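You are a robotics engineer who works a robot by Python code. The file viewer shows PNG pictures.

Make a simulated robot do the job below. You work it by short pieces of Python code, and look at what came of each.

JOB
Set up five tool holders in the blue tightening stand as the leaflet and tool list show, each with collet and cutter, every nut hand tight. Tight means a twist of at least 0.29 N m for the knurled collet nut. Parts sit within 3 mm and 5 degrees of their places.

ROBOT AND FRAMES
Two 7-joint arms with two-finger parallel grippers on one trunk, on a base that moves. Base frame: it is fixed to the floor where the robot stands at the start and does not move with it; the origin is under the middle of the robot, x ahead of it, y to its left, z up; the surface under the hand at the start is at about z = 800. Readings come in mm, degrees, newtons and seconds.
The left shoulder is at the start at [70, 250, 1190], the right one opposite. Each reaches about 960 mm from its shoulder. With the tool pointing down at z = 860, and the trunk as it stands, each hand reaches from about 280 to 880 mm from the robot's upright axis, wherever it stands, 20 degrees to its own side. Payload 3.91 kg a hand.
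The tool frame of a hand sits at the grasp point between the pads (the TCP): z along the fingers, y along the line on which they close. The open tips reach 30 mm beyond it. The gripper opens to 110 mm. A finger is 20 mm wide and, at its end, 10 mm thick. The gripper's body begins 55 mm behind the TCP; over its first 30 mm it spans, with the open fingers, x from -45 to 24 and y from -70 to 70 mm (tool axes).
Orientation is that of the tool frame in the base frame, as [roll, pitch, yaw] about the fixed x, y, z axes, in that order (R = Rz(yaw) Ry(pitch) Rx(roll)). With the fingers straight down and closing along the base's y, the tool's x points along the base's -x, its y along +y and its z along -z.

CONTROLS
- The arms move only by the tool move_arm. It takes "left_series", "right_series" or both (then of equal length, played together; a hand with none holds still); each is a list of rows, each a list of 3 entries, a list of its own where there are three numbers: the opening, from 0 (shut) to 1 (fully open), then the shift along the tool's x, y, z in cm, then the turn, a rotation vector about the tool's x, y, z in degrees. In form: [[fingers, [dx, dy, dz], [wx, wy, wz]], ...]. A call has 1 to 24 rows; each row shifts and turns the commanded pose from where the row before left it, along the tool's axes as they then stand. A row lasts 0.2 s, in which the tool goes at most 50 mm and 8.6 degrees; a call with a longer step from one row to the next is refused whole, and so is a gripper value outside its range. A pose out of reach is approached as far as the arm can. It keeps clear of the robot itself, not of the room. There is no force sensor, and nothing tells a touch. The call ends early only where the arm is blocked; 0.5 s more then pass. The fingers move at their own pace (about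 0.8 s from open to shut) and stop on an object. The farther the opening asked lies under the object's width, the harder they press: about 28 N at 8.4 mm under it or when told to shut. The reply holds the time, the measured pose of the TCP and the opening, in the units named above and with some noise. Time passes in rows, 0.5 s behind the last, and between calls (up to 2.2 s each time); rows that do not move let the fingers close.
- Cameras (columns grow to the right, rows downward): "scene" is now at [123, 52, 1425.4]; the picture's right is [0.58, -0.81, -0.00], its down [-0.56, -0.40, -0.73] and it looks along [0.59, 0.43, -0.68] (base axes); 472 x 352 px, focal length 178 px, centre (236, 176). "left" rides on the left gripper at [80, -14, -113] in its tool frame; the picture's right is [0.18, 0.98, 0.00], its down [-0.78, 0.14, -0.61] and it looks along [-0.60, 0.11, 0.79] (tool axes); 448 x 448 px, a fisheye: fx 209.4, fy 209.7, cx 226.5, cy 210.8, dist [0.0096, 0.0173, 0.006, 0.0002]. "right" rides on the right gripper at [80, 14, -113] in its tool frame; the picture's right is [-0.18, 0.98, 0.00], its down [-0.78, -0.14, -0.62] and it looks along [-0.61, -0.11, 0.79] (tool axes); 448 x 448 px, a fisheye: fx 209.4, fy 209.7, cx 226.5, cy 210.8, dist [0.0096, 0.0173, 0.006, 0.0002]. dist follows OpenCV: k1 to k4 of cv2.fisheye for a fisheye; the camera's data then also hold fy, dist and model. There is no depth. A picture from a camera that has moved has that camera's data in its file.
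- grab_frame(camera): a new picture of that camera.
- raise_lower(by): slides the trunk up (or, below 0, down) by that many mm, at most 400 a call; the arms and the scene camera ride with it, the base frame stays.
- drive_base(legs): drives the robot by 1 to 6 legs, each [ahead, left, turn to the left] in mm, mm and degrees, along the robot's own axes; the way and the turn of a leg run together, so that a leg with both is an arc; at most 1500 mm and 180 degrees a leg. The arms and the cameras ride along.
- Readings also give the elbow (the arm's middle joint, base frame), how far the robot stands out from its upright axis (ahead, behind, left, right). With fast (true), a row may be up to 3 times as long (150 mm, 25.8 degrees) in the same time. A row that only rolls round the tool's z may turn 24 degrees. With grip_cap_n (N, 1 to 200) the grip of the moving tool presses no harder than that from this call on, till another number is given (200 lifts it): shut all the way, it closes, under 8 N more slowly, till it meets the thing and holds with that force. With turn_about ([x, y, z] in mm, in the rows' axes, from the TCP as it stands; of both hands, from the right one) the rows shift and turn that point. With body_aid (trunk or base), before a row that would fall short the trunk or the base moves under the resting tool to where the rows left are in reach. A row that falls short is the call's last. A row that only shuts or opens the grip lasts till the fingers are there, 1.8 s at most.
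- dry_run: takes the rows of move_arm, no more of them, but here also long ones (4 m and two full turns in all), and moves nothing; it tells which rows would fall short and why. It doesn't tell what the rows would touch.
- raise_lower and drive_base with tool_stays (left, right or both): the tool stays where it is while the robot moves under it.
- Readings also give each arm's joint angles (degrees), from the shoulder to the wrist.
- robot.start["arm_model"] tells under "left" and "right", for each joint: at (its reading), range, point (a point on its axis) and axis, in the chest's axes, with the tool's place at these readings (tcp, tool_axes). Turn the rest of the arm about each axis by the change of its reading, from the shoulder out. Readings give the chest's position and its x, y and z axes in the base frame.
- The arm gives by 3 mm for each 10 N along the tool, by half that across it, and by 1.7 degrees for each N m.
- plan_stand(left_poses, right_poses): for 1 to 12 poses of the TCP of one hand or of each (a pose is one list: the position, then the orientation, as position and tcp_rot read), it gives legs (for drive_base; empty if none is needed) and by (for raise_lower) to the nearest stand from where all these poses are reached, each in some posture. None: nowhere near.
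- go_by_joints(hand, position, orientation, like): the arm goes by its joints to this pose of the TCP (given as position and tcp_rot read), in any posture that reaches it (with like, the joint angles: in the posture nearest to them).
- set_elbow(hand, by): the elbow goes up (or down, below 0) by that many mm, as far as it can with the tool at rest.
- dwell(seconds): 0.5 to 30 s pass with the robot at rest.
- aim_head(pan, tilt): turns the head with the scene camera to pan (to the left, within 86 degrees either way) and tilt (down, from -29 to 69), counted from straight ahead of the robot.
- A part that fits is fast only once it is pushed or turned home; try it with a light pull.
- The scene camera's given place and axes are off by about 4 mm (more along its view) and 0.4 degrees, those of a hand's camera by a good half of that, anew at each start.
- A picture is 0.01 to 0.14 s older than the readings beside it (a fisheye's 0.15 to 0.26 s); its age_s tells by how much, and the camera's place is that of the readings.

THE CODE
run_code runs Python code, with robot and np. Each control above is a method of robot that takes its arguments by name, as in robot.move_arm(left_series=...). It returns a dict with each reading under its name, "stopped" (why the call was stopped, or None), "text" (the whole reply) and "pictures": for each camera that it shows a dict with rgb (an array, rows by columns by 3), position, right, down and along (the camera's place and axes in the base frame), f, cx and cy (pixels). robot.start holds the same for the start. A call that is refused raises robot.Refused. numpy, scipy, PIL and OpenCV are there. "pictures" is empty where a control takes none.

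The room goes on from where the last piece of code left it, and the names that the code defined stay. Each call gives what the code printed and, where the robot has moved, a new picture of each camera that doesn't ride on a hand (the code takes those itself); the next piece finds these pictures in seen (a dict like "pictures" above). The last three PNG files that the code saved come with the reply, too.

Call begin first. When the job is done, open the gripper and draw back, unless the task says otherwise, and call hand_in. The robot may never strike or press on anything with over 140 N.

Request:
begin()

```text
The code runs in /workdir/runs/start0.
time_s: 0.0
left_position: [436.8, 548.6, 1123.3]
left_tcp_rot: [180.0, 0.0, 180.0]
left_grip_width: 109.8
left_joint angles: [8.6, 99.8, 3.1, 108.2, 102.8, -97.8, 18.6]
left_elbow: [76.0, 645.2, 1263.3]
right_position: [572.9, 73.8, 1131.9]
right_tcp_rot: [-179.8, -0.2, -180.0]
right_grip_width: 109.9
right_joint angles: [87.9, 3.6, -66.5, 81.8, -95.9, 112.7, -103.4]
right_elbow: [467.6, -257.7, 1185.1]
trunk travel left (down, up): [-625.0, 315.0]
robot x, y, heading: [-2.9, -3.1, 0.1]
stands out: [621.0, 290.0, 720.0, 330.0]
chest position: [2.9, 3.0, 1189.9]
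chest axes: [[1.0, 0.0, -0.0034], [0.0, 1.0, -0.0022], [0.0034, 0.0022, 1.0]]
head pan, tilt: [35.6, 42.8]
at 0 s; pictures: scene
```

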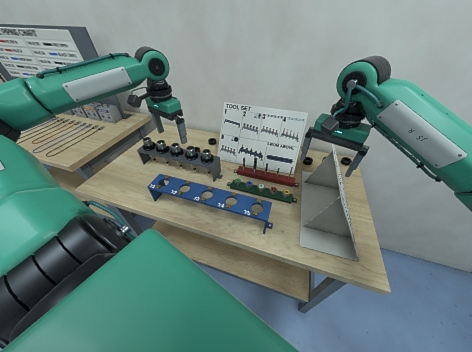

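```python
from PIL import Image
import cv2, json
print({k:v for k,v in robot.start.items() if k not in('pictures',)})
def save(p,name,s=2):
    im=Image.fromarray(p['rgb']); im=im.resize((im.width*s,im.height*s),Image.LANCZOS); im.save(name)
for c in ['scene','left','right']:
    r=robot.grab_frame(camera=c)
    p=r['pictures'][c]
    print({k:v for k,v in p.items() if k!='rgb'})
    save(p,c+'.png',3 if c=='scene' else 2)
```

```text
{'stopped': None, 'text': 'time_s: 0.0\nleft_position: [436.8, 548.6, 1123.3]\nleft_tcp_rot: [180.0, 0.0, 180.0]\nleft_grip_width: 109.8\nleft_joint angles: [8.6, 99.8, 3.1, 108.2, 102.8, -97.8, 18.6]\nleft_elbow: [76.0, 645.2, 1263.3]\nright_position: [572.9, 73.8, 1131.9]\nright_tcp_rot: [-179.8, -0.2, -180.0]\nright_grip_width: 109.9\nright_joint angles: [87.9, 3.6, -66.5, 81.8, -95.9, 112.7, -103.4]\nright_elbow: [467.6, -257.7, 1185.1]\ntrunk travel left (down, up): [-625.0, 315.0]\nrobot x, y, heading: [-2.9, -3.1, 0.1]\nstands out: [621.0, 290.0, 720.0, 330.0]\nchest position: [2.9, 3.0, 1189.9]\nchest axes: [[1.0, 0.0, -0.0034], [0.0, 1.0, -0.0022], [0.0034, 0.0022, 1.0]]\nhead pan, tilt: [35.6, 42.8]', 'time_s': 0.0, 'left_position': [436.8, 548.6, 1123.3], 'left_tcp_rot': [180.0, 0.0, 180.0], 'left_grip_width': 109.8, 'left_joint angles': [8.6, 99.8, 3.1, 108.2, 102.8, -97.8, 18.6], 'left_elbow': [76.0, 645.2, 1263.3], 'right_position': [572.9, 73.8, 1131.9], 'right_tcp_rot': [-179.8, -0.2, -180.0], 'right_grip_width': 109.9, 'right_joint angles': [87.9, 3.6, -66.5, 81.8, -95.9, 112.7, -103.4], 'right_elbow': [467.6, -257.7, 1185.1], 'trunk travel left (down, up)': [-625.0, 315.0], 'robot x, y, heading': [-2.9, -3.1, 0.1], 'stands out': [621.0, 290.0, 720.0, 330.0], 'chest position': [2.9, 3.0, 1189.9], 'chest axes': [[1.0, 0.0,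 -0.0034], [0.0, 1.0, -0.0022], [0.0034, 0.0022, 1.0]], 'head pan, tilt': [35.6, 42.8], 'arm_model': {'left': {'at': [8.56, 99.78, 3.07, 108.17, 102.84, -97.84, 18.63], 'range': [[-66.0, 170.0], [-23.0, 147.0], [-147.0, 147.0], [2.0, 144.0], [-164.0, 164.0], [-115.0, 115.0], [-172.0, 172.0]], 'point': [[66.0, 171.8, 0.9], [66.0, 247.4, 1.1], [62.9, 365.6, 21.5], [75.2, 641.3, 73.2], [191.9, 622.5, 94.4], [427.9, 542.9, 129.9], [428.3, 543.1, 74.9]], 'axis': [[0.0, -1.0, -0.0022], [0.9883, -0.0003, 0.1522], [0.0259, -0.9851, -0.1701], [0.2028, 0.1718, -0.964], [-0.9382, 0.3162, -0.141], [-0.3187, -0.9478, -0.0054], [-0.0062, -0.0037, 1.0]], 'slides': [False, False, False, False, False, False, False], 'tcp': [429.1, 543.6, -60.1], 'tool_axes': [[-1.0, -0.0008, -0.0062], [-0.0008, 1.0, 0.0037], [0.0062, 0.0037, -1.0]]}, 'right': {'at': [87.85, 3.58, -66.49, 81.8, -95.94, 112.68, -103.43], 'range': [[-66.0, 170.0], [-23.0, 147.0], [-147.0, 147.0], [2.0, 144.0], [-164.0, 164.0], [-115.0, 115.0], [-172.0, 172.0]], 'point': [[66.0, -177.0, 0.2], [66.0, -252.6, 0.0], [185.7, -260.1, -4.1], [466.4, -259.3, -5.7], [511.1, -157.0, 38.7], [564.5, 68.4, 136.7], [564.8, 68.6, 81.7]], 'axis': [[0.0, -1.0, -0.0022], [-0.0341, 0.0022, -0.9994], [0.9975, -0.0624, -0.0341], [0.0063, -0.4002, 0.9164], [0.2123, 0.8961, 0.3898], [-0.9726, 0.2325, -0.0048], [0.0057, 0.0034, -1.0]], 'slides': [False, False, False, False, False, False, False], 'tcp': [565.6, 69.1, -53.2], 'tool_axes': [[-1.0, 0.0003, -0.0057], [0.0003, 1.0, 0.0034], [0.0057, 0.0034, -1.0]]}}}
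{'position': array([ 123. ,   52. , 1425.4]), 'right': array([ 5.823e-01, -8.130e-01, -2.000e-04]), 'down': array([-0.5553, -0.3976, -0.7304]), 'along': array([ 0.5937,  0.4254, -0.683 ]), 'f': 177.6, 'cx': 236.0, 'cy': 176.0, 'age_s': 0.017}
{'position': array([ 356.1,  534.3, 1237. ]), 'right': array([-1.781e-01,  9.841e-01, -7.000e-04]), 'down': array([0.7754, 0.1408, 0.6156]), 'along': array([ 0.6059,  0.1091, -0.7881]), 'f': 209.4, 'cx': 226.5, 'cy': 210.8, 'fy': 209.7, 'dist': array([0.0096, 0.0173, 0.006 , 0.0002]), 'model': 'fisheye', 'age_s': 0.201}
{'position': array([ 494. ,   88.7, 1246.1]), 'right': array([ 0.1783,  0.9839, -0.0024]), 'down': array([ 0.7764, -0.1392,  0.6146]), 'along': array([ 0.6045, -0.1113, -0.7889]), 'f': 209.4, 'cx': 226.5, 'cy': 210.8, 'fy': 209.7, 'dist': array([0.0096, 0.0173, 0.006 , 0.0002]), 'model': 'fisheye', 'age_s': 0.237}
at 0 s; pictures: scene.png, left.png, right.png
```

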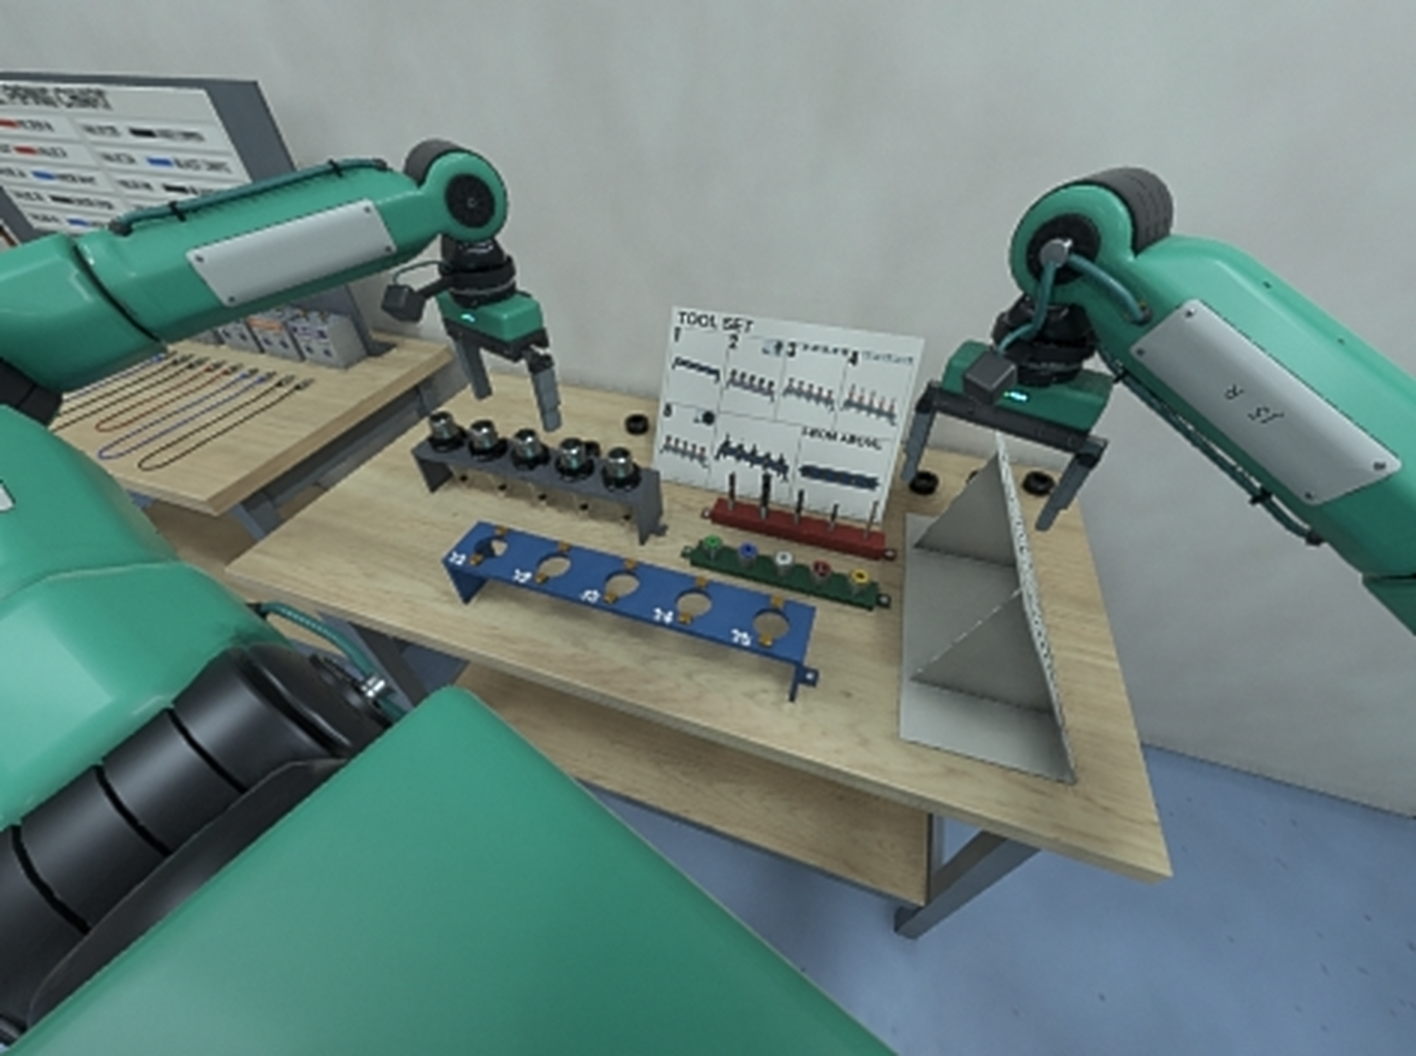

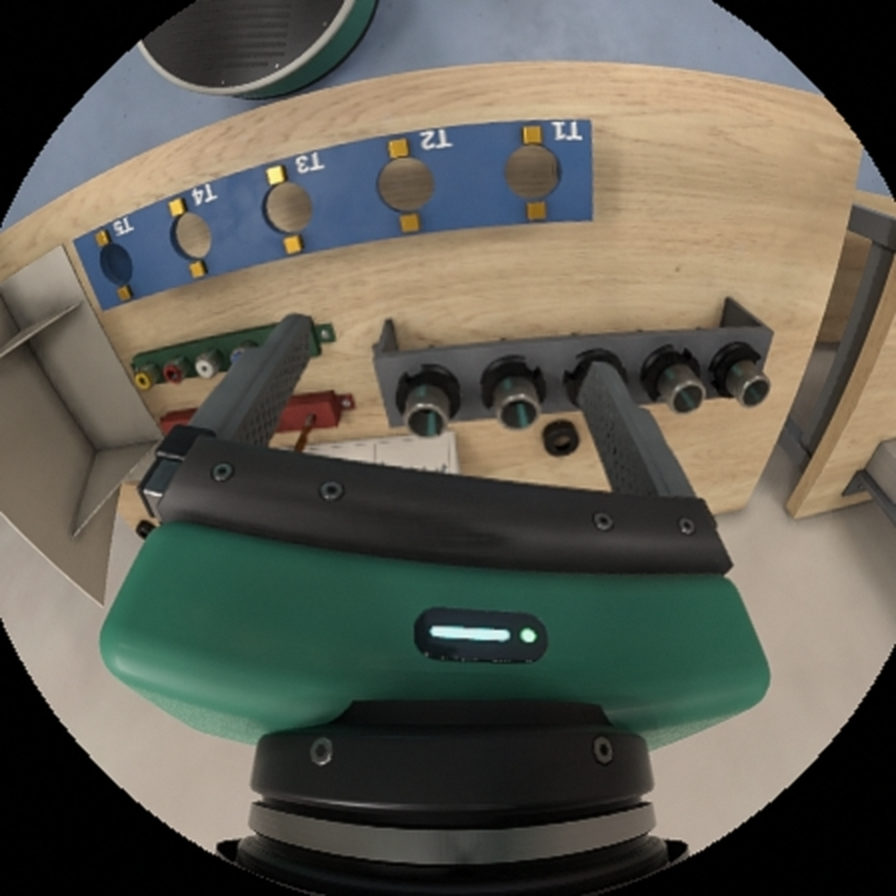

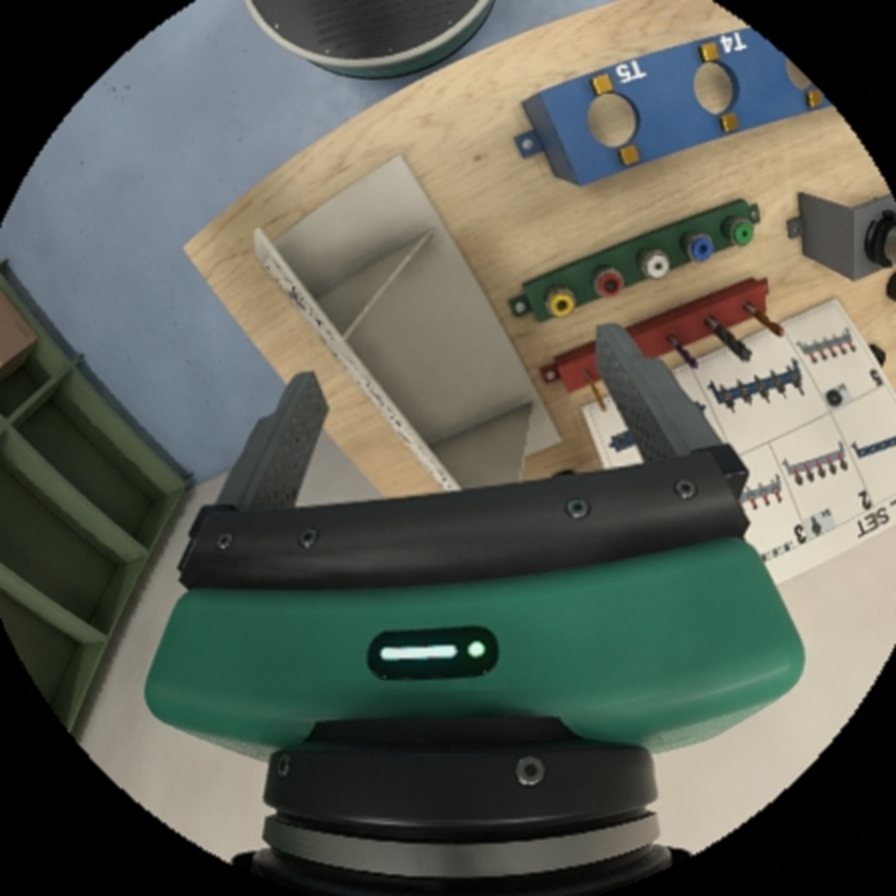

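```python
from scipy.spatial.transform import Rotation as Rot
np.set_printoptions(precision=1,suppress=True)
def ray(p,u,v):
    if p.get('model')=='fisheye':
        x=(u-p['cx'])/p['f']; y=(v-p['cy'])/p['fy']
        td=np.hypot(x,y); k=p['dist']; t=td
        for i in range(20):
            t2=t*t
            fv=t*(1+k[0]*t2+k[1]*t2**2+k[2]*t2**3+k[3]*t2**4)-td
            df=1+3*k[0]*t2+5*k[1]*t2**2+7*k[2]*t2**3+9*k[3]*t2**4
            t-=fv/df
        s=np.sin(t)/td if td>1e-9 else 1
        d=np.array([x*s,y*s,np.cos(t)])
    else:
        d=np.array([(u-p['cx'])/p['f'],(v-p['cy'])/p['f'],1.]); d/=np.linalg.norm(d)
    w=d[0]*np.array(p['right'])+d[1]*np.array(p['down'])+d[2]*np.array(p['along'])
    return np.array(p['position'],float), w/np.linalg.norm(w)
def proj(p,X):
    X=np.asarray(X,float); D=X-np.array(p['position'])
    x=D@np.array(p['right']); y=D@np.array(p['down']); z=D@np.array(p['along'])
    if p.get('model')=='fisheye':
        r=np.hypot(x,y); t=np.arctan2(r,z); k=p['dist']; t2=t*t
        td=t*(1+k[0]*t2+k[1]*t2**2+k[2]*t2**3+k[3]*t2**4)
        r=np.maximum(r,1e-9)
        return np.stack([p['cx']+p['f']*td*x/r,p['cy']+p['fy']*td*y/r],-1)
    return np.stack([p['cx']+p['f']*x/z,p['cy']+p['f']*y/z],-1)
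def onz(p,u,v,z):
    o,d=ray(p,u,v); return o+d*(z-o[2])/d[2]
def tri(obs):
    A=np.zeros((3,3)); b=np.zeros(3)
    rs=[ray(*o) for o in obs]
    for o,d in rs:
        M=np.eye(3)-np.outer(d,d); A+=M; b+=M@o
    X=np.linalg.solve(A,b)
    return X,[round(float(np.linalg.norm(np.cross(X-o,d))),1) for o,d in rs]
def grab(c):
    return robot.grab_frame(camera=c)['pictures'][c]
S0=grab('scene');L0=grab('left');R0=grab('right')
def s3(u,v): return ((u+.5)/3-.5,(v+.5)/3-.5)
def s2(u,v): return ((u+.5)/2-.5,(v+.5)/2-.5)
print('T5',tri([(S0,*s3(771,623)),(L0,*s2(116,264)),(R0,*s2(612,120))]))
print('T4',tri([(S0,*s3(694,603)),(L0,*s2(191,236)),(R0,*s2(716,88))]))
print('T3',tri([(S0,*s3(621,584)),(L0,*s2(288,208))]))
print('T2',tri([(S0,*s3(554,566)),(L0,*s2(406,184))]))
print('T1',tri([(S0,*s3(491,547)),(L0,*s2(533,170))]))
print('ycol',tri([(S0,*s3(860,577)),(L0,*s2(144,380)),(R0,*s2(561,303))]))
print('gcol',tri([(S0,*s3(712,542)),(R0,*s2(741,234))]))
print('h5',tri([(S0,*s3(619,455)),(L0,*s2(427,421))]))
print('h1',tri([(S0,*s3(441,417)),(L0,*s2(754,391))]))
print('table corner',tri([(S0,*s3(1171,876)),(R0,*s2(184,247))]))
print('card corner',tri([(S0,*s3(900,737)),(R0,*s2(402,156))]))
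print('card corner2',tri([(S0,*s3(906,514)),(R0,*s2(562,441))]))
for n,uv in dict(tcl=(228,570),tcr=(1171,876),tbr=(1078,485),cb=(1075,783),nutA=(637,425),nutB=(591,451),nutC=(923,484),nutD=(1037,485),lf1=(655,480),lf2=(885,530)).items(): print(n,onz(S0,*s3(*uv),800))
print('card top',tri([(S0,*s3(1055,700)),(R0,*s2(258,230))]))
```

```text
T5 (array([486.3, 217.6, 897.8]), [4.0, 4.3, 3.8])
T4 (array([457.3, 313.7, 896.6]), [3.4, 4.6, 3.5])
T3 (array([424.8, 410.2, 901.9]), [1.9, 1.9])
T2 (array([395.8, 503.7, 903.4]), [1.7, 1.7])
T1 (array([366.3, 594.3, 910.9]), [1.7, 1.7])
ycol (array([666.1, 171.8, 846. ]), [4.7, 4.5, 3.0])
gcol (array([609. , 391.4, 837.4]), [4.9, 4.9])
h5 (array([581. , 550.4, 954.6]), [4.0, 4.0])
h1 (array([471.3, 817.9, 983.8]), [0.1, 0.1])
table corner (array([ 518.7, -237.8,  804.7]), [1.4, 1.4])
card corner (array([497.3,  37.2, 807.2]), [1.3, 1.3])
card corner2 (array([887.3, 174.3, 811. ]), [3.8, 3.8])
tcl [ 144.4 1007.2  800. ]
tcr [ 520.7 -238.6  800. ]
tbr [1170.2  -53.3  800. ]
cb [ 565.  -143.6  800. ]
nutA [844.5 761.3 800. ]
nutB [715.8 772.5 800. ]
nutC [1003.1  185.3  800. ]
nutD [1125.2    9.6  800. ]
lf1 [717.9 604.8 800. ]
lf2 [840.3 194.6 800. ]
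card top (array([519.4, -59.9, 964. ]), [4.0, 4.0])
at 0 s; pictures: none, as the robot has not moved
```

```python
import time
ims=[]
for pan,tilt in [(-20,40),(-75,45),(80,40)]:
    r=robot.aim_head(pan=pan,tilt=tilt)
    p=grab('scene'); ims.append(p)
    save(p,f'look{len(ims)}.png',2)
print(r['text'])
LOOK=ims
```

```text
time_s: 6.1
left_position: [437.2, 548.4, 1123.1]
left_tcp_rot: [-179.9, -0.1, 180.0]
left_grip_width: 109.8
left_joint angles: [8.1, 99.9, 3.3, 108.1, 103.0, -97.7, 18.6]
left_elbow: [80.7, 645.7, 1259.1]
right_position: [572.9, 73.8, 1132.0]
right_tcp_rot: [-179.8, -0.2, -180.0]
right_grip_width: 109.9
right_joint angles: [87.9, 3.5, -66.5, 81.7, -95.9, 112.7, -103.5]
right_elbow: [470.1, -256.7, 1183.0]
trunk travel left (down, up): [-625.0, 315.0]
robot x, y, heading: [-2.9, -3.1, 0.1]
stands out: [621.0, 290.0, 720.0, 330.0]
chest position: [2.9, 3.0, 1189.9]
chest axes: [[1.0, 0.0, -0.0034], [0.0, 1.0, -0.0022], [0.0034, 0.0022, 1.0]]
head pan, tilt: [79.9, 40.1]
at 6 s; pictures: scene, look1.png, look2.png, look3.png
```

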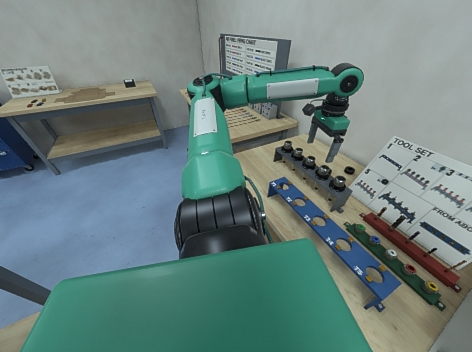

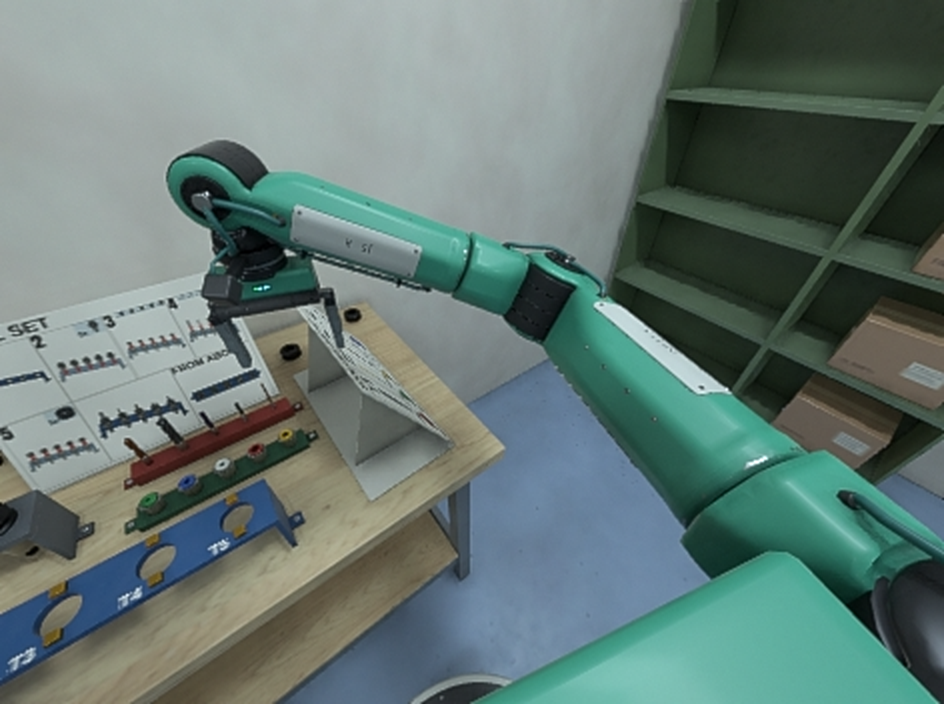

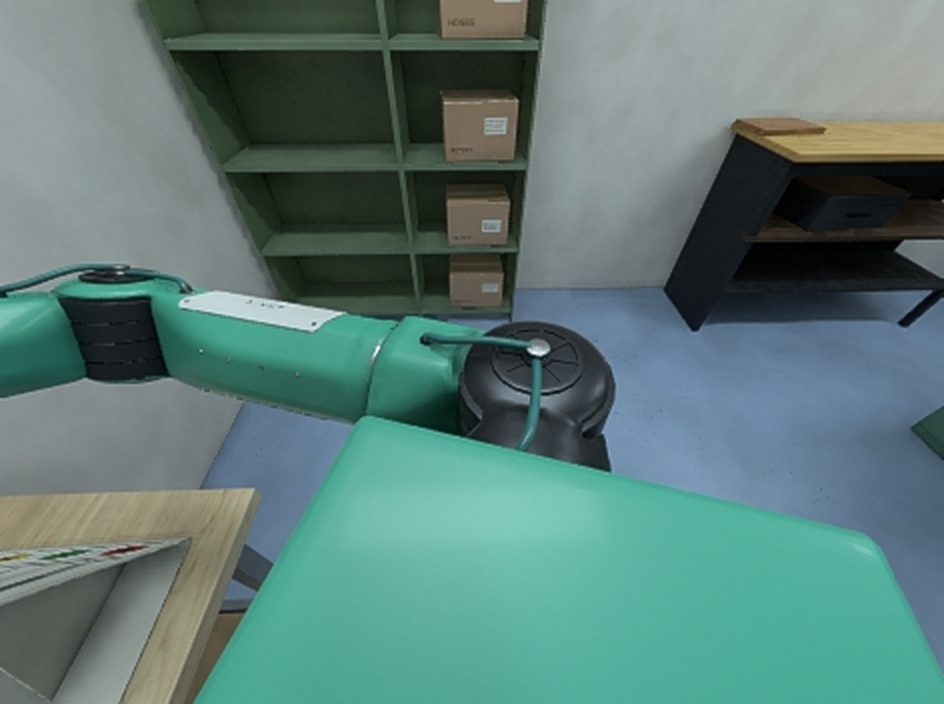

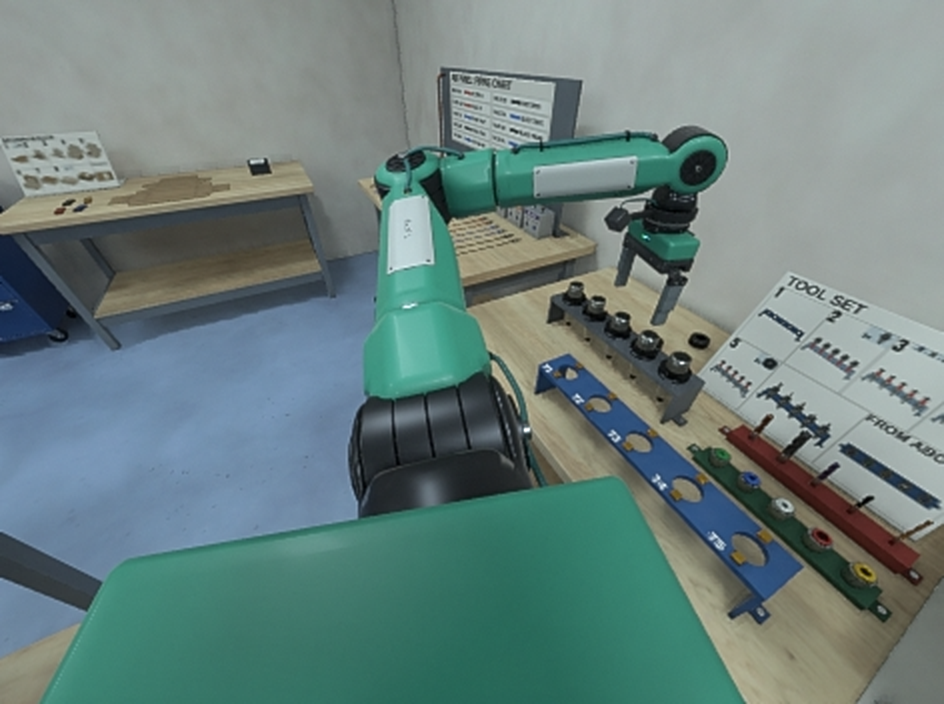

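```python
TH=np.radians(17.5)
def frame(th):
    return np.array([np.cos(th),np.sin(th),0]),np.array([-np.sin(th),np.cos(th),0])
N,T=frame(TH); Z=np.array([0,0,1.])
def B(X): X=np.asarray(X,float); return np.stack([X@N,X@T,X[...,2]],-1)
def W(n,t,z): return n*N+t*T+z*Z
for nm,i,uv in [('shelf r',1,(512,320)),('shelf l',1,(283,312)),('wall',1,(205,487)),('wall',1,(243,405)),('wall0',0,(470,405)),('wall0',0,(545,362)),('blk table',1,(695,330)),('green',1,(912,428)),('leg',0,(462,578))]:
    print(nm,B(onz(LOOK[i],*s2(*uv),0)))
print('corner',B(onz(LOOK[0],*s2(503,450),800)),B(onz(LOOK[1],*s2(256,489),800)), B(onz(LOOK[0],*s2(366,303),800)))
print('left bench',B(onz(S0,*s3(215,505),800)),B(onz(S0,*s3(457,347),800)))
print('base edge',B(onz(LOOK[0],*s2(470,676),200)),B(onz(R0,*s2(370,68),200)))

ST={}
def upd(r):
    for k,v in r.items():
        if k not in('pictures','text'): ST[k]=v
    return r
def pose(h):
    return np.array(ST[h+'_position'],float), Rot.from_euler('xyz',ST[h+'_tcp_rot'],degrees=True).as_matrix()
def grab(c):
    r=robot.grab_frame(camera=c); upd(r); return r['pictures'][c]
def eul(R): return [float(a) for a in Rot.from_matrix(R).as_euler('xyz',degrees=True)]
GR={'left':1.0,'right':1.0}
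def rows_between(p0,R0_,p1,R1,g,step=40,rstep=8,minrows=1):
    rv=Rot.from_matrix(R0_.T@R1).as_rotvec()
    ang=np.degrees(np.linalg.norm(rv))
    n=max(minrows,int(np.ceil(np.linalg.norm(p1-p0)/step)),int(np.ceil(ang/rstep)))
    rows=[];Rc=R0_.copy()
    dR=Rot.from_rotvec(rv/n).as_matrix()
    for i in range(n):
        d=Rc.T@((p1-p0)/n)/10
        rows.append([float(g),[float(x) for x in d],[float(x) for x in np.degrees(rv/n)]])
        Rc=Rc@dR
    return rows
def run_rows(h,rows,**kw):
    r=None
    for i in range(0,len(rows),24):
        r=upd(robot.move_arm(**{h+'_series':rows[i:i+24]},**kw))
        if r['stopped']:
            print('STOPPED',r['stopped']); break
    return r
def goto(h,p,R=None,g=None,step=40,rstep=8,**kw):
    p0,R0_=pose(h)
    if R is None: R=R0_
    if g is not None: GR[h]=g
    rows=rows_between(p0,R0_,np.asarray(p,float),R,GR[h],step,rstep)
    return run_rows(h,rows,**kw)
def dry(h,p,R):
    p0,R0_=pose(h)
    rows=rows_between(p0,R0_,np.asarray(p,float),R,GR[h],200,45)
    return robot.dry_run(**{h+'_series':rows})['text']
def Rdown(yaw):
    # fingers down; yaw (deg) relative to the bench: 0 = camera on the robot's side, closing along T
    return Rot.from_euler('xyz',[180,0,180+np.degrees(TH)+yaw],degrees=True).as_matrix()
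def Rlook(zdir,xhint):
    z=np.asarray(zdir,float); z/=np.linalg.norm(z)
    x=np.asarray(xhint,float); x=x-z*(x@z); x/=np.linalg.norm(x)
    return np.stack([x,np.cross(z,x),z],1)
def show(h):
    p,R=pose(h); print(h,'B',B(p),'rot',np.array(ST[h+'_tcp_rot']),'w',ST[h+'_grip_width'],'q',ST[h+'_joint angles'],'elbowB',B(np.array(ST[h+'_elbow'])))
_=grab('scene'); show('left'); show('right')
for h in ['left','right']: print(np.array(robot.start['arm_model'][h]['range']))
```

```text
shelf r [ -277.  -1800.6     0. ]
shelf l [ 1176.2 -1936.8     0. ]
wall [1112.2 -785.2    0. ]
wall [ 1128.2 -1201.1     0. ]
wall0 [1129.4 -828.5    0. ]
wall0 [ 1127.8 -1398.      0. ]
blk table [-1378.5 -1662.9     0. ]
green [-2061.5  -938.2     0. ]
leg [ 498.5 -313.8    0. ]
corner [ 425.6 -381.7  800. ] [ 422.1 -390.   800. ] [1126.1 -397.7  800. ]
left bench [ 551.7 1088.4  800. ] [1242.4 1093.7  800. ]
base edge [ 252.4 -163.2  200. ] [ 244.7 -144.3  200. ]
Traceback (most recent call last):
  File "code4", line 62, in <module>
    _=grab('scene'); show('left'); show('right')
                     ~~~~^^^^^^^^
  File "code4", line 61, in show
    p,R=pose(h); print(h,'B',B(p),'rot',np.array(ST[h+'_tcp_rot']),'w',ST[h+'_grip_width'],'q',ST[h+'_joint angles'],'elbowB',B(np.array(ST[h+'_elbow'])))
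        ~~~~^^^
  File "code4", line 20, in pose
    return np.array(ST[h+'_position'],float), Rot.from_euler('xyz',ST[h+'_tcp_rot'],degrees=True).as_matrix()
                    ~~^^^^^^^^^^^^^^^
KeyError: 'left_position'
at 6 s; pictures: none, as the robot has not moved
```

```python
def rd(s=0.5): return upd(robot.dwell(seconds=s))
rd(); show('left'); show('right')
print('leaflet TL',tri([(S0,*s3(673,306)),(LOOK[2],*s2(790,273))]))
X,_=tri([(S0,*s3(673,306)),(LOOK[2],*s2(790,273))]); print(B(X))
R=Rlook(W(0.55,0,-0.83),-N)
print(dry('left',W(800,300,1090),R))
```

```text
left B [ 581.9  391.5 1123.1] rot [-179.9   -0.1  180. ] w 109.8 q [8.2, 99.9, 3.3, 108.1, 103.0, -97.7, 18.6] elbowB [ 271.1  591.5 1259.1]
right B [ 568.6 -101.8 1132. ] rot [-179.8   -0.2 -180. ] w 109.9 q [87.9, 3.5, -66.5, 81.7, -95.9, 112.7, -103.5] elbowB [ 371.2 -386.2 1183. ]
leaflet TL (array([ 786. ,  597.3, 1103.8]), [3.4, 3.4])
[ 929.3  333.3 1103.8]
every row is in reach
at 7 s; pictures: scene
```

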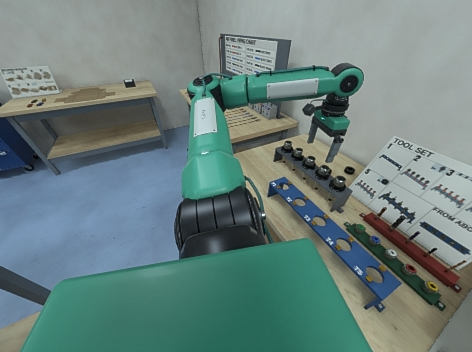

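```python
R=Rlook(W(0.7,0,-0.7),-N)
r=goto('left',W(720,240,1130),R); show('left')
L1=grab('left')
def saver(p,name,s=2,rot=True):
    im=Image.fromarray(p['rgb']); im=im.resize((im.width*s,im.height*s),Image.LANCZOS)
    if rot: im=im.rotate(180)
    im.save(name)
save(L1,'a.png',2)
robot.aim_head(pan=25,tilt=42)
```

```text
left B [ 718.2  239.6 1131.7] rot [-180.    45.  -162.5] w 109.8 q [-25.9, 120.6, 22.3, 115.7, 66.5, -51.6, 75.2] elbowB [ 348.3  512.  1370.9]
at 11 s; pictures: scene, a.png
```

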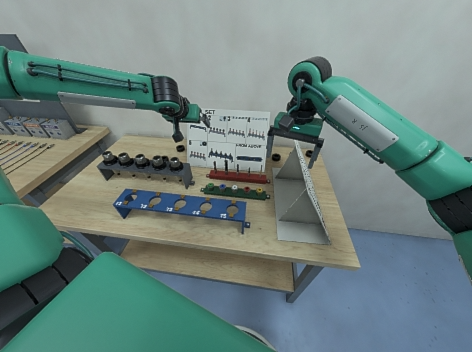

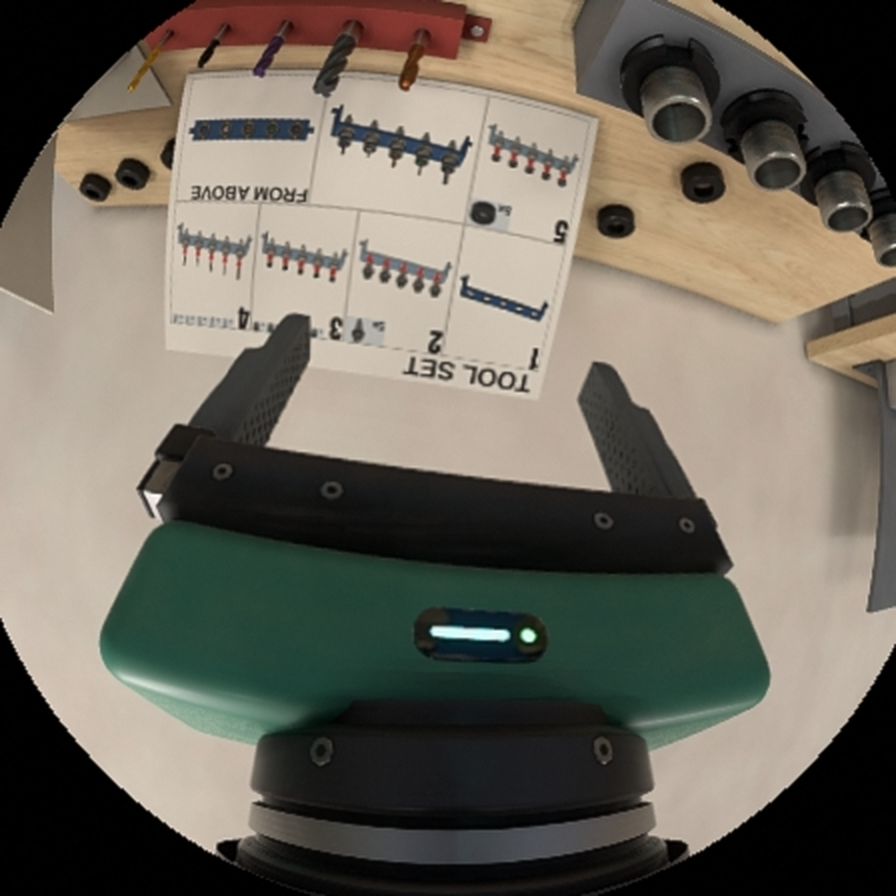

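```python
for nm,a,b in [('TL',(673,306),(541,399)),('TR',(923,338),(166,349)),('BL',(655,480),(599,118))]:
    X,e=tri([(S0,*s3(*a)),(L1,*s2(*b))]); print(nm,B(X),e)
print('BR',B(onz(L1,*s2(188,72),803)),'BL',B(onz(L1,*s2(599,118),803)))
for nm,uv in dict(A=(616,222),B=(702,184),C=(130,175),D=(95,188),E=(172,153)).items(): print(nm,B(onz(L1,*s2(*uv),812)))
X,e=tri([(S0,*s3(1000,433)),(L1,*s2(53,313))]); print('list top far',B(X),e)
```

```text
TL [1088.   393.9 1043.1] [3.1, 3.1]
TR [ 998.   -54.2 1071.2] [7.5, 7.5]
BL [826.8 345.1 833.1] [2.7, 2.7]
BR [849.3 -59.2 803. ] BL [848.8 359.2 803. ]
A [994.  448.6 812. ]
B [876.1 500.8 812. ]
C [1012.  -231.6  812. ]
D [1038.4 -322.9  812. ]
E [ 969.7 -133.4  812. ]
list top far [ 898.7 -173.3 1030.5] [32.1, 32.1]
at 11 s; pictures: none, as the robot has not moved
```

```python
from scipy.optimize import least_squares
def leaf(x):
    n0,t0,w,h,a,yw=x
    e1=W(np.sin(yw),-np.cos(yw),0); e2=W(np.cos(a)*np.cos(yw),np.cos(a)*np.sin(yw),np.sin(a))
    o=W(n0,t0,803)
    return o,e1,e2,np.array([o,o+w*e1,o+h*e2,o+w*e1+h*e2])
def res(x):
    c=leaf(x)[3]
    return np.r_[(proj(L1,c)-np.array([s2(599,118),s2(188,72),s2(541,399),s2(166,349)])).ravel(),(proj(S0,c[[0,2,3]])-np.array([s3(655,480),s3(673,306),s3(923,338)])).ravel()*.5]
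f=least_squares(res,[850,360,420,297,1,0]); print(f.x,np.degrees(f.x[4:]),f.fun)
LO,LE1,LE2,LC=leaf(f.x); print(B(LC)); LW,LH=f.x[2:4]
def rect(p,o,e1,e2,ur,vr,ppm=3,interp=cv2.INTER_CUBIC):
    us=np.arange(ur[0],ur[1],1/ppm); vs=np.arange(vr[1],vr[0],-1/ppm)
    U,V=np.meshgrid(us,vs)
    X=o+U[...,None]*e1+V[...,None]*e2
    uv=proj(p,X).astype(np.float32)
    return cv2.remap(p['rgb'],uv[...,0],uv[...,1],interp)
Image.fromarray(rect(L1,LO,LE1,LE2,(-10,LW+10),(-10,LH+10),3)).save('a.png')
```

```text
[848.4 359.7 419.  300.3   1.1   0. ] [60.3  0.2] [ 0.3 -0.   0.1  0.3 -0.4  0.6  0.   0.  -0.5  0.8  0.1  1.6  0.3  1.6]
[[ 848.4  359.7  803. ]
 [ 850.1  -59.3  803. ]
 [ 997.3  360.4 1063.8]
 [ 999.   -58.6 1063.8]]
at 11 s; pictures: a.png
```

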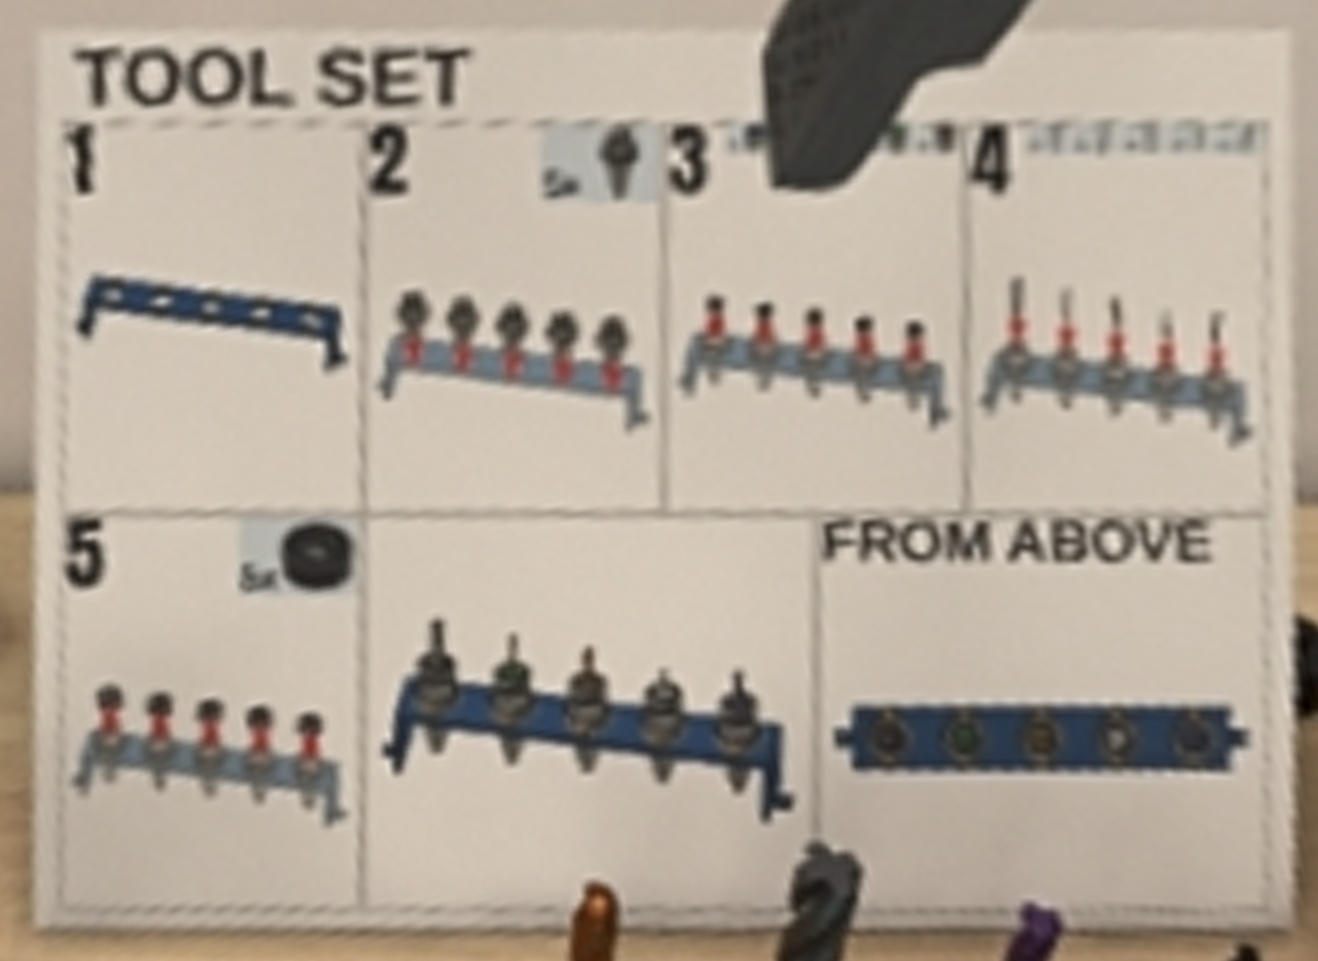

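```python
CAM={'left':np.array([80,-14,-113.]),'right':np.array([80,14,-113.])}
def camto(h,c,R,**kw): return goto(h,np.asarray(c)-R@CAM[h],R,**kw)
R=Rlook(W(0.8,0,-0.6),-N)
camto('left',W(790,70,1085),R); show('left'); rd()
L2=grab('left')
Image.fromarray(rect(L2,LO,LE1,LE2,(180,LW),(130,LH),5)).save('a.png')
R=Rlook(W(0.6,0,-0.8),-N)
camto('left',W(755,110,1045),R); show('left'); rd()
L3=grab('left')
Image.fromarray(rect(L3,LO,LE1,LE2,(100,LW),(0,150),4.5)).save('b.png')
save(L3,'c.png')
```

```text
left B [ 925.7   88.1 1082.4] rot [-179.8   53.3 -162.4] w 109.8 q [-65.3, 146.5, 46.2, 74.2, 61.8, -41.9, 80.2] elbowB [ 508.   321.1 1318.3]
left B [ 887.7  121.8 1000.9] rot [ 179.8   37.1 -162.3] w 109.8 q [-65.7, 145.3, 39.8, 75.3, 83.0, -40.7, 66.5] elbowB [ 507.9  332.8 1312.4]
at 15 s; pictures: scene, a.png, b.png, c.png
```

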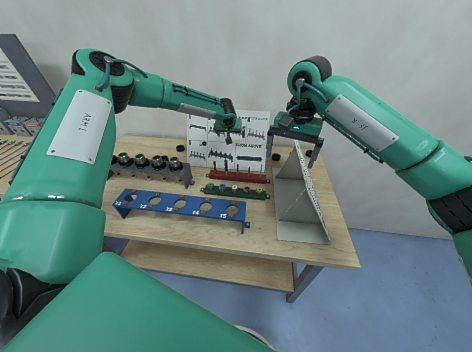

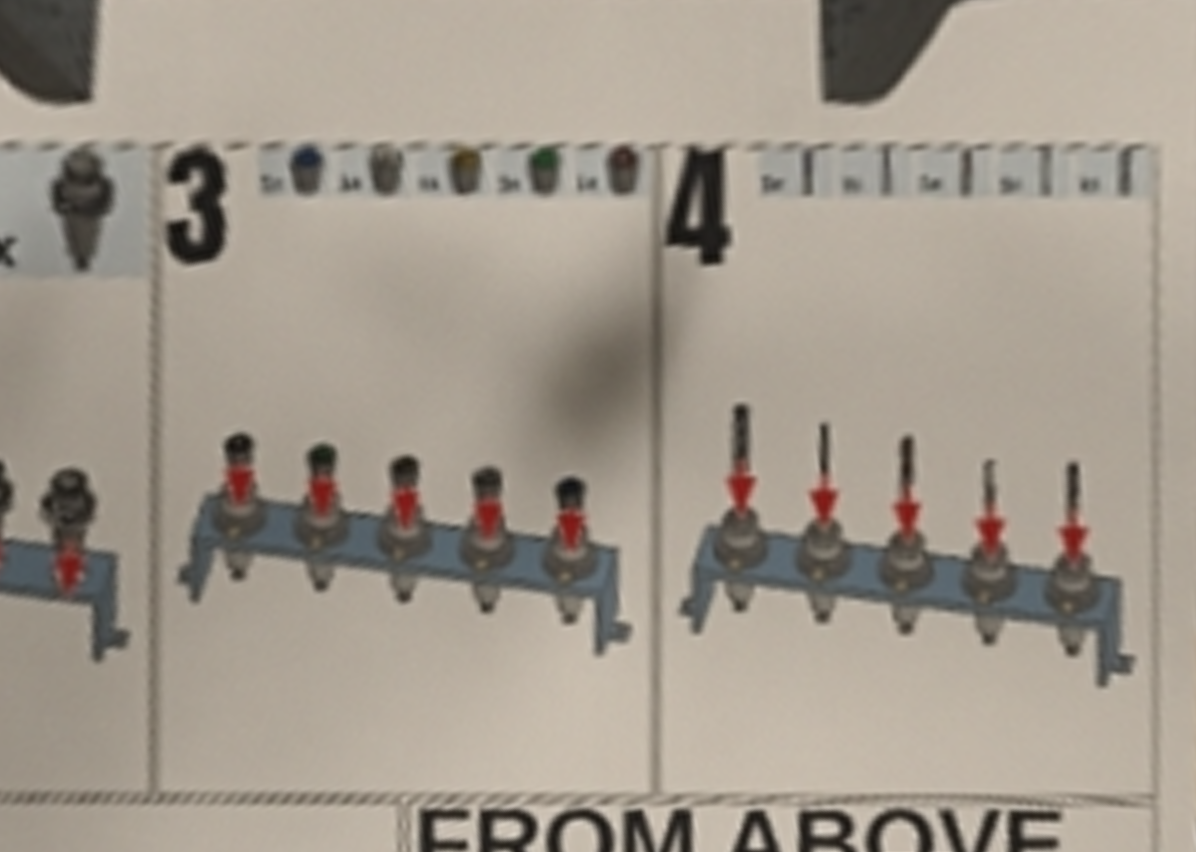

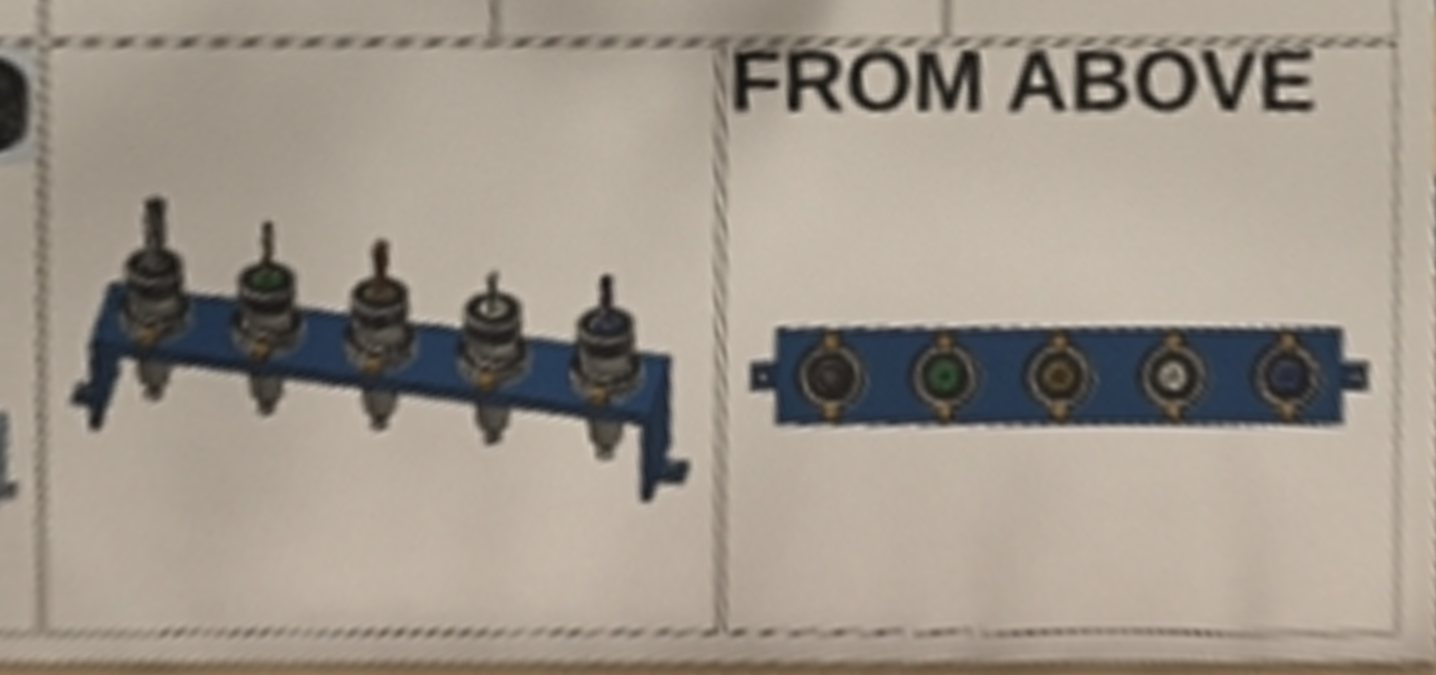

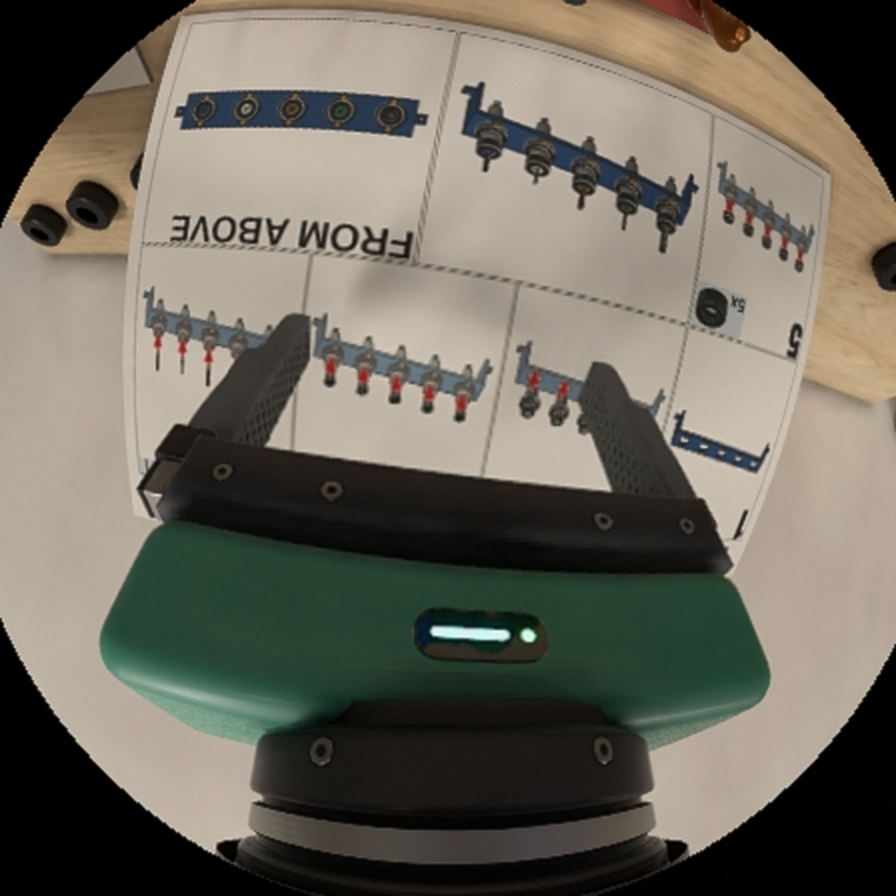

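```python
goto('left',W(760,150,1100),Rlook(W(0.5,0,-0.87),-N))
goto('left',W(560,330,1130),Rdown(0)); show('left')
AM=robot.start['arm_model']
def fk(h,q):
    m=AM[h]; Rm=np.eye(3); t=np.zeros(3); pts=[]; axs=[]
    for i in range(7):
        p=np.array(m['point'][i]); a=np.array(m['axis'][i]); a=a/np.linalg.norm(a)
        pts.append(Rm@p+t); axs.append(Rm@a)
        Ri=Rot.from_rotvec(a*np.radians(q[i]-m['at'][i])).as_matrix()
        t=Rm@(p-Ri@p)+t; Rm=Rm@Ri
    return Rm@np.array(m['tcp'])+t, Rm@np.array(m['tool_axes']).T, np.array(pts), np.array(axs)
def chest():
    return np.array(ST['chest position']), np.array(ST['chest axes']).T
def fkw(h,q,ch=None):
    c,C=ch if ch is not None else chest()
    p,R,pts,axs=fk(h,q); return c+C@p, C@R, c+pts@C.T
for h in ['left','right']:
    p,R,pts=fkw(h,ST[h+'_joint angles']); p1,R1=pose(h)
    print(h,p-p1,np.degrees(Rot.from_matrix(R.T@R1).as_rotvec())); print(B(pts))
    print(np.linalg.norm(pts[3]-pts[1]),np.linalg.norm(pts[5]-pts[3]),np.linalg.norm(p-pts[5]))
print(ST['stands out'],ST['robot x, y, heading'],ST['chest position'])
```

```text
left B [ 559.6  332.3 1129.1] rot [-179.7    0.  -162.7] w 109.8 q [-12.5, 98.7, 27.7, 115.1, 104.2, -99.5, 46.7] elbowB [ 291.8  581.7 1255.5]
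left [-4.1 -2.4  3. ] [0.1 0.3 0.1]
[[ 119.2  145.8 1190. ]
 [ 141.9  217.9 1190. ]
 [ 181.3  329.9 1207.7]
 [ 291.2  584.  1254.2]
 [ 384.6  512.8 1279.2]
 [ 554.1  331.9 1322.1]
 [ 554.4  331.7 1267.1]]
400.5510370249244 370.5339014990529 190.00661724126098
right [-4.  -2.4  2.9] [ 0.1  0.3 -0. ]
[[  14.3 -186.8 1190.1]
 [  -8.4 -258.9 1190.1]
 [ 103.5 -301.9 1185.7]
 [ 371.6 -385.2 1183.4]
 [ 445.2 -301.  1227.4]
 [ 564.3 -102.  1324.7]
 [ 564.3 -102.  1269.7]]
400.49875150940414 370.52682049843486 189.9060121949168
[621.0, 290.0, 723.0, 329.0] [-2.9, -3.1, 0.1] [3.8, 3.1, 1189.7]
at 19 s; pictures: scene
```

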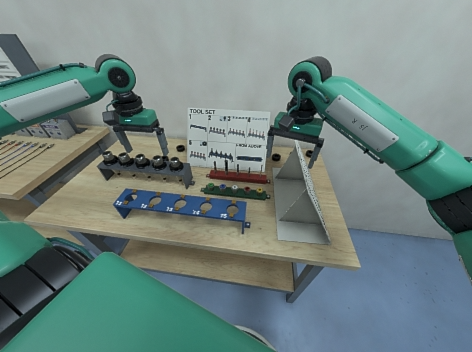

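```python
def base():
    x,y,hd=ST['robot x, y, heading']; return B(np.array([x,y,0.]))[:2], hd-np.degrees(TH)
def drive_to(n,t,**kw):
    x,y,hd=ST['robot x, y, heading']; d=W(n,t,0)[:2]-np.array([x,y]); a=np.radians(hd)
    r=upd(robot.drive_base(legs=[[float(d[0]*np.cos(a)+d[1]*np.sin(a)),float(-d[0]*np.sin(a)+d[1]*np.cos(a)),0]],**kw))
    print('drive',r['stopped'],base()); return r
def turn_to(h,**kw):
    r=upd(robot.drive_base(legs=[[0,0,float(h-base()[1])]],**kw)); print('turn',r['stopped'],base()); return r
upd(robot.raise_lower(by=100))
drive_to(0,-780); turn_to(60); drive_to(450,-800)
upd(robot.aim_head(pan=5,tilt=50))
show('left'); show('right')
S1=grab('scene'); save(S1,'a.png',3)
```

```text
drive None (array([   9.1, -781.2]), np.float64(-17.2))
turn None (array([   8.8, -779.4]), np.float64(60.5))
drive None (array([ 445.1, -798.5]), np.float64(60.099999999999994))
left B [ 236.6 -185.3 1228.8] rot [-179.9   -0.1  -84.6] w 109.8 q [-13.6, 98.5, 29.2, 115.1, 104.1, -100.0, 46.9] elbowB [ -65.7 -393.3 1350.8]
right B [ 662.8 -266.6 1231.8] rot [-179.9   -0.1 -102. ] w 109.9 q [88.2, 3.6, -66.6, 81.8, -95.6, 112.7, -103.3] elbowB [ 900.  -520.  1283.9]
at 34 s; pictures: scene, a.png
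```

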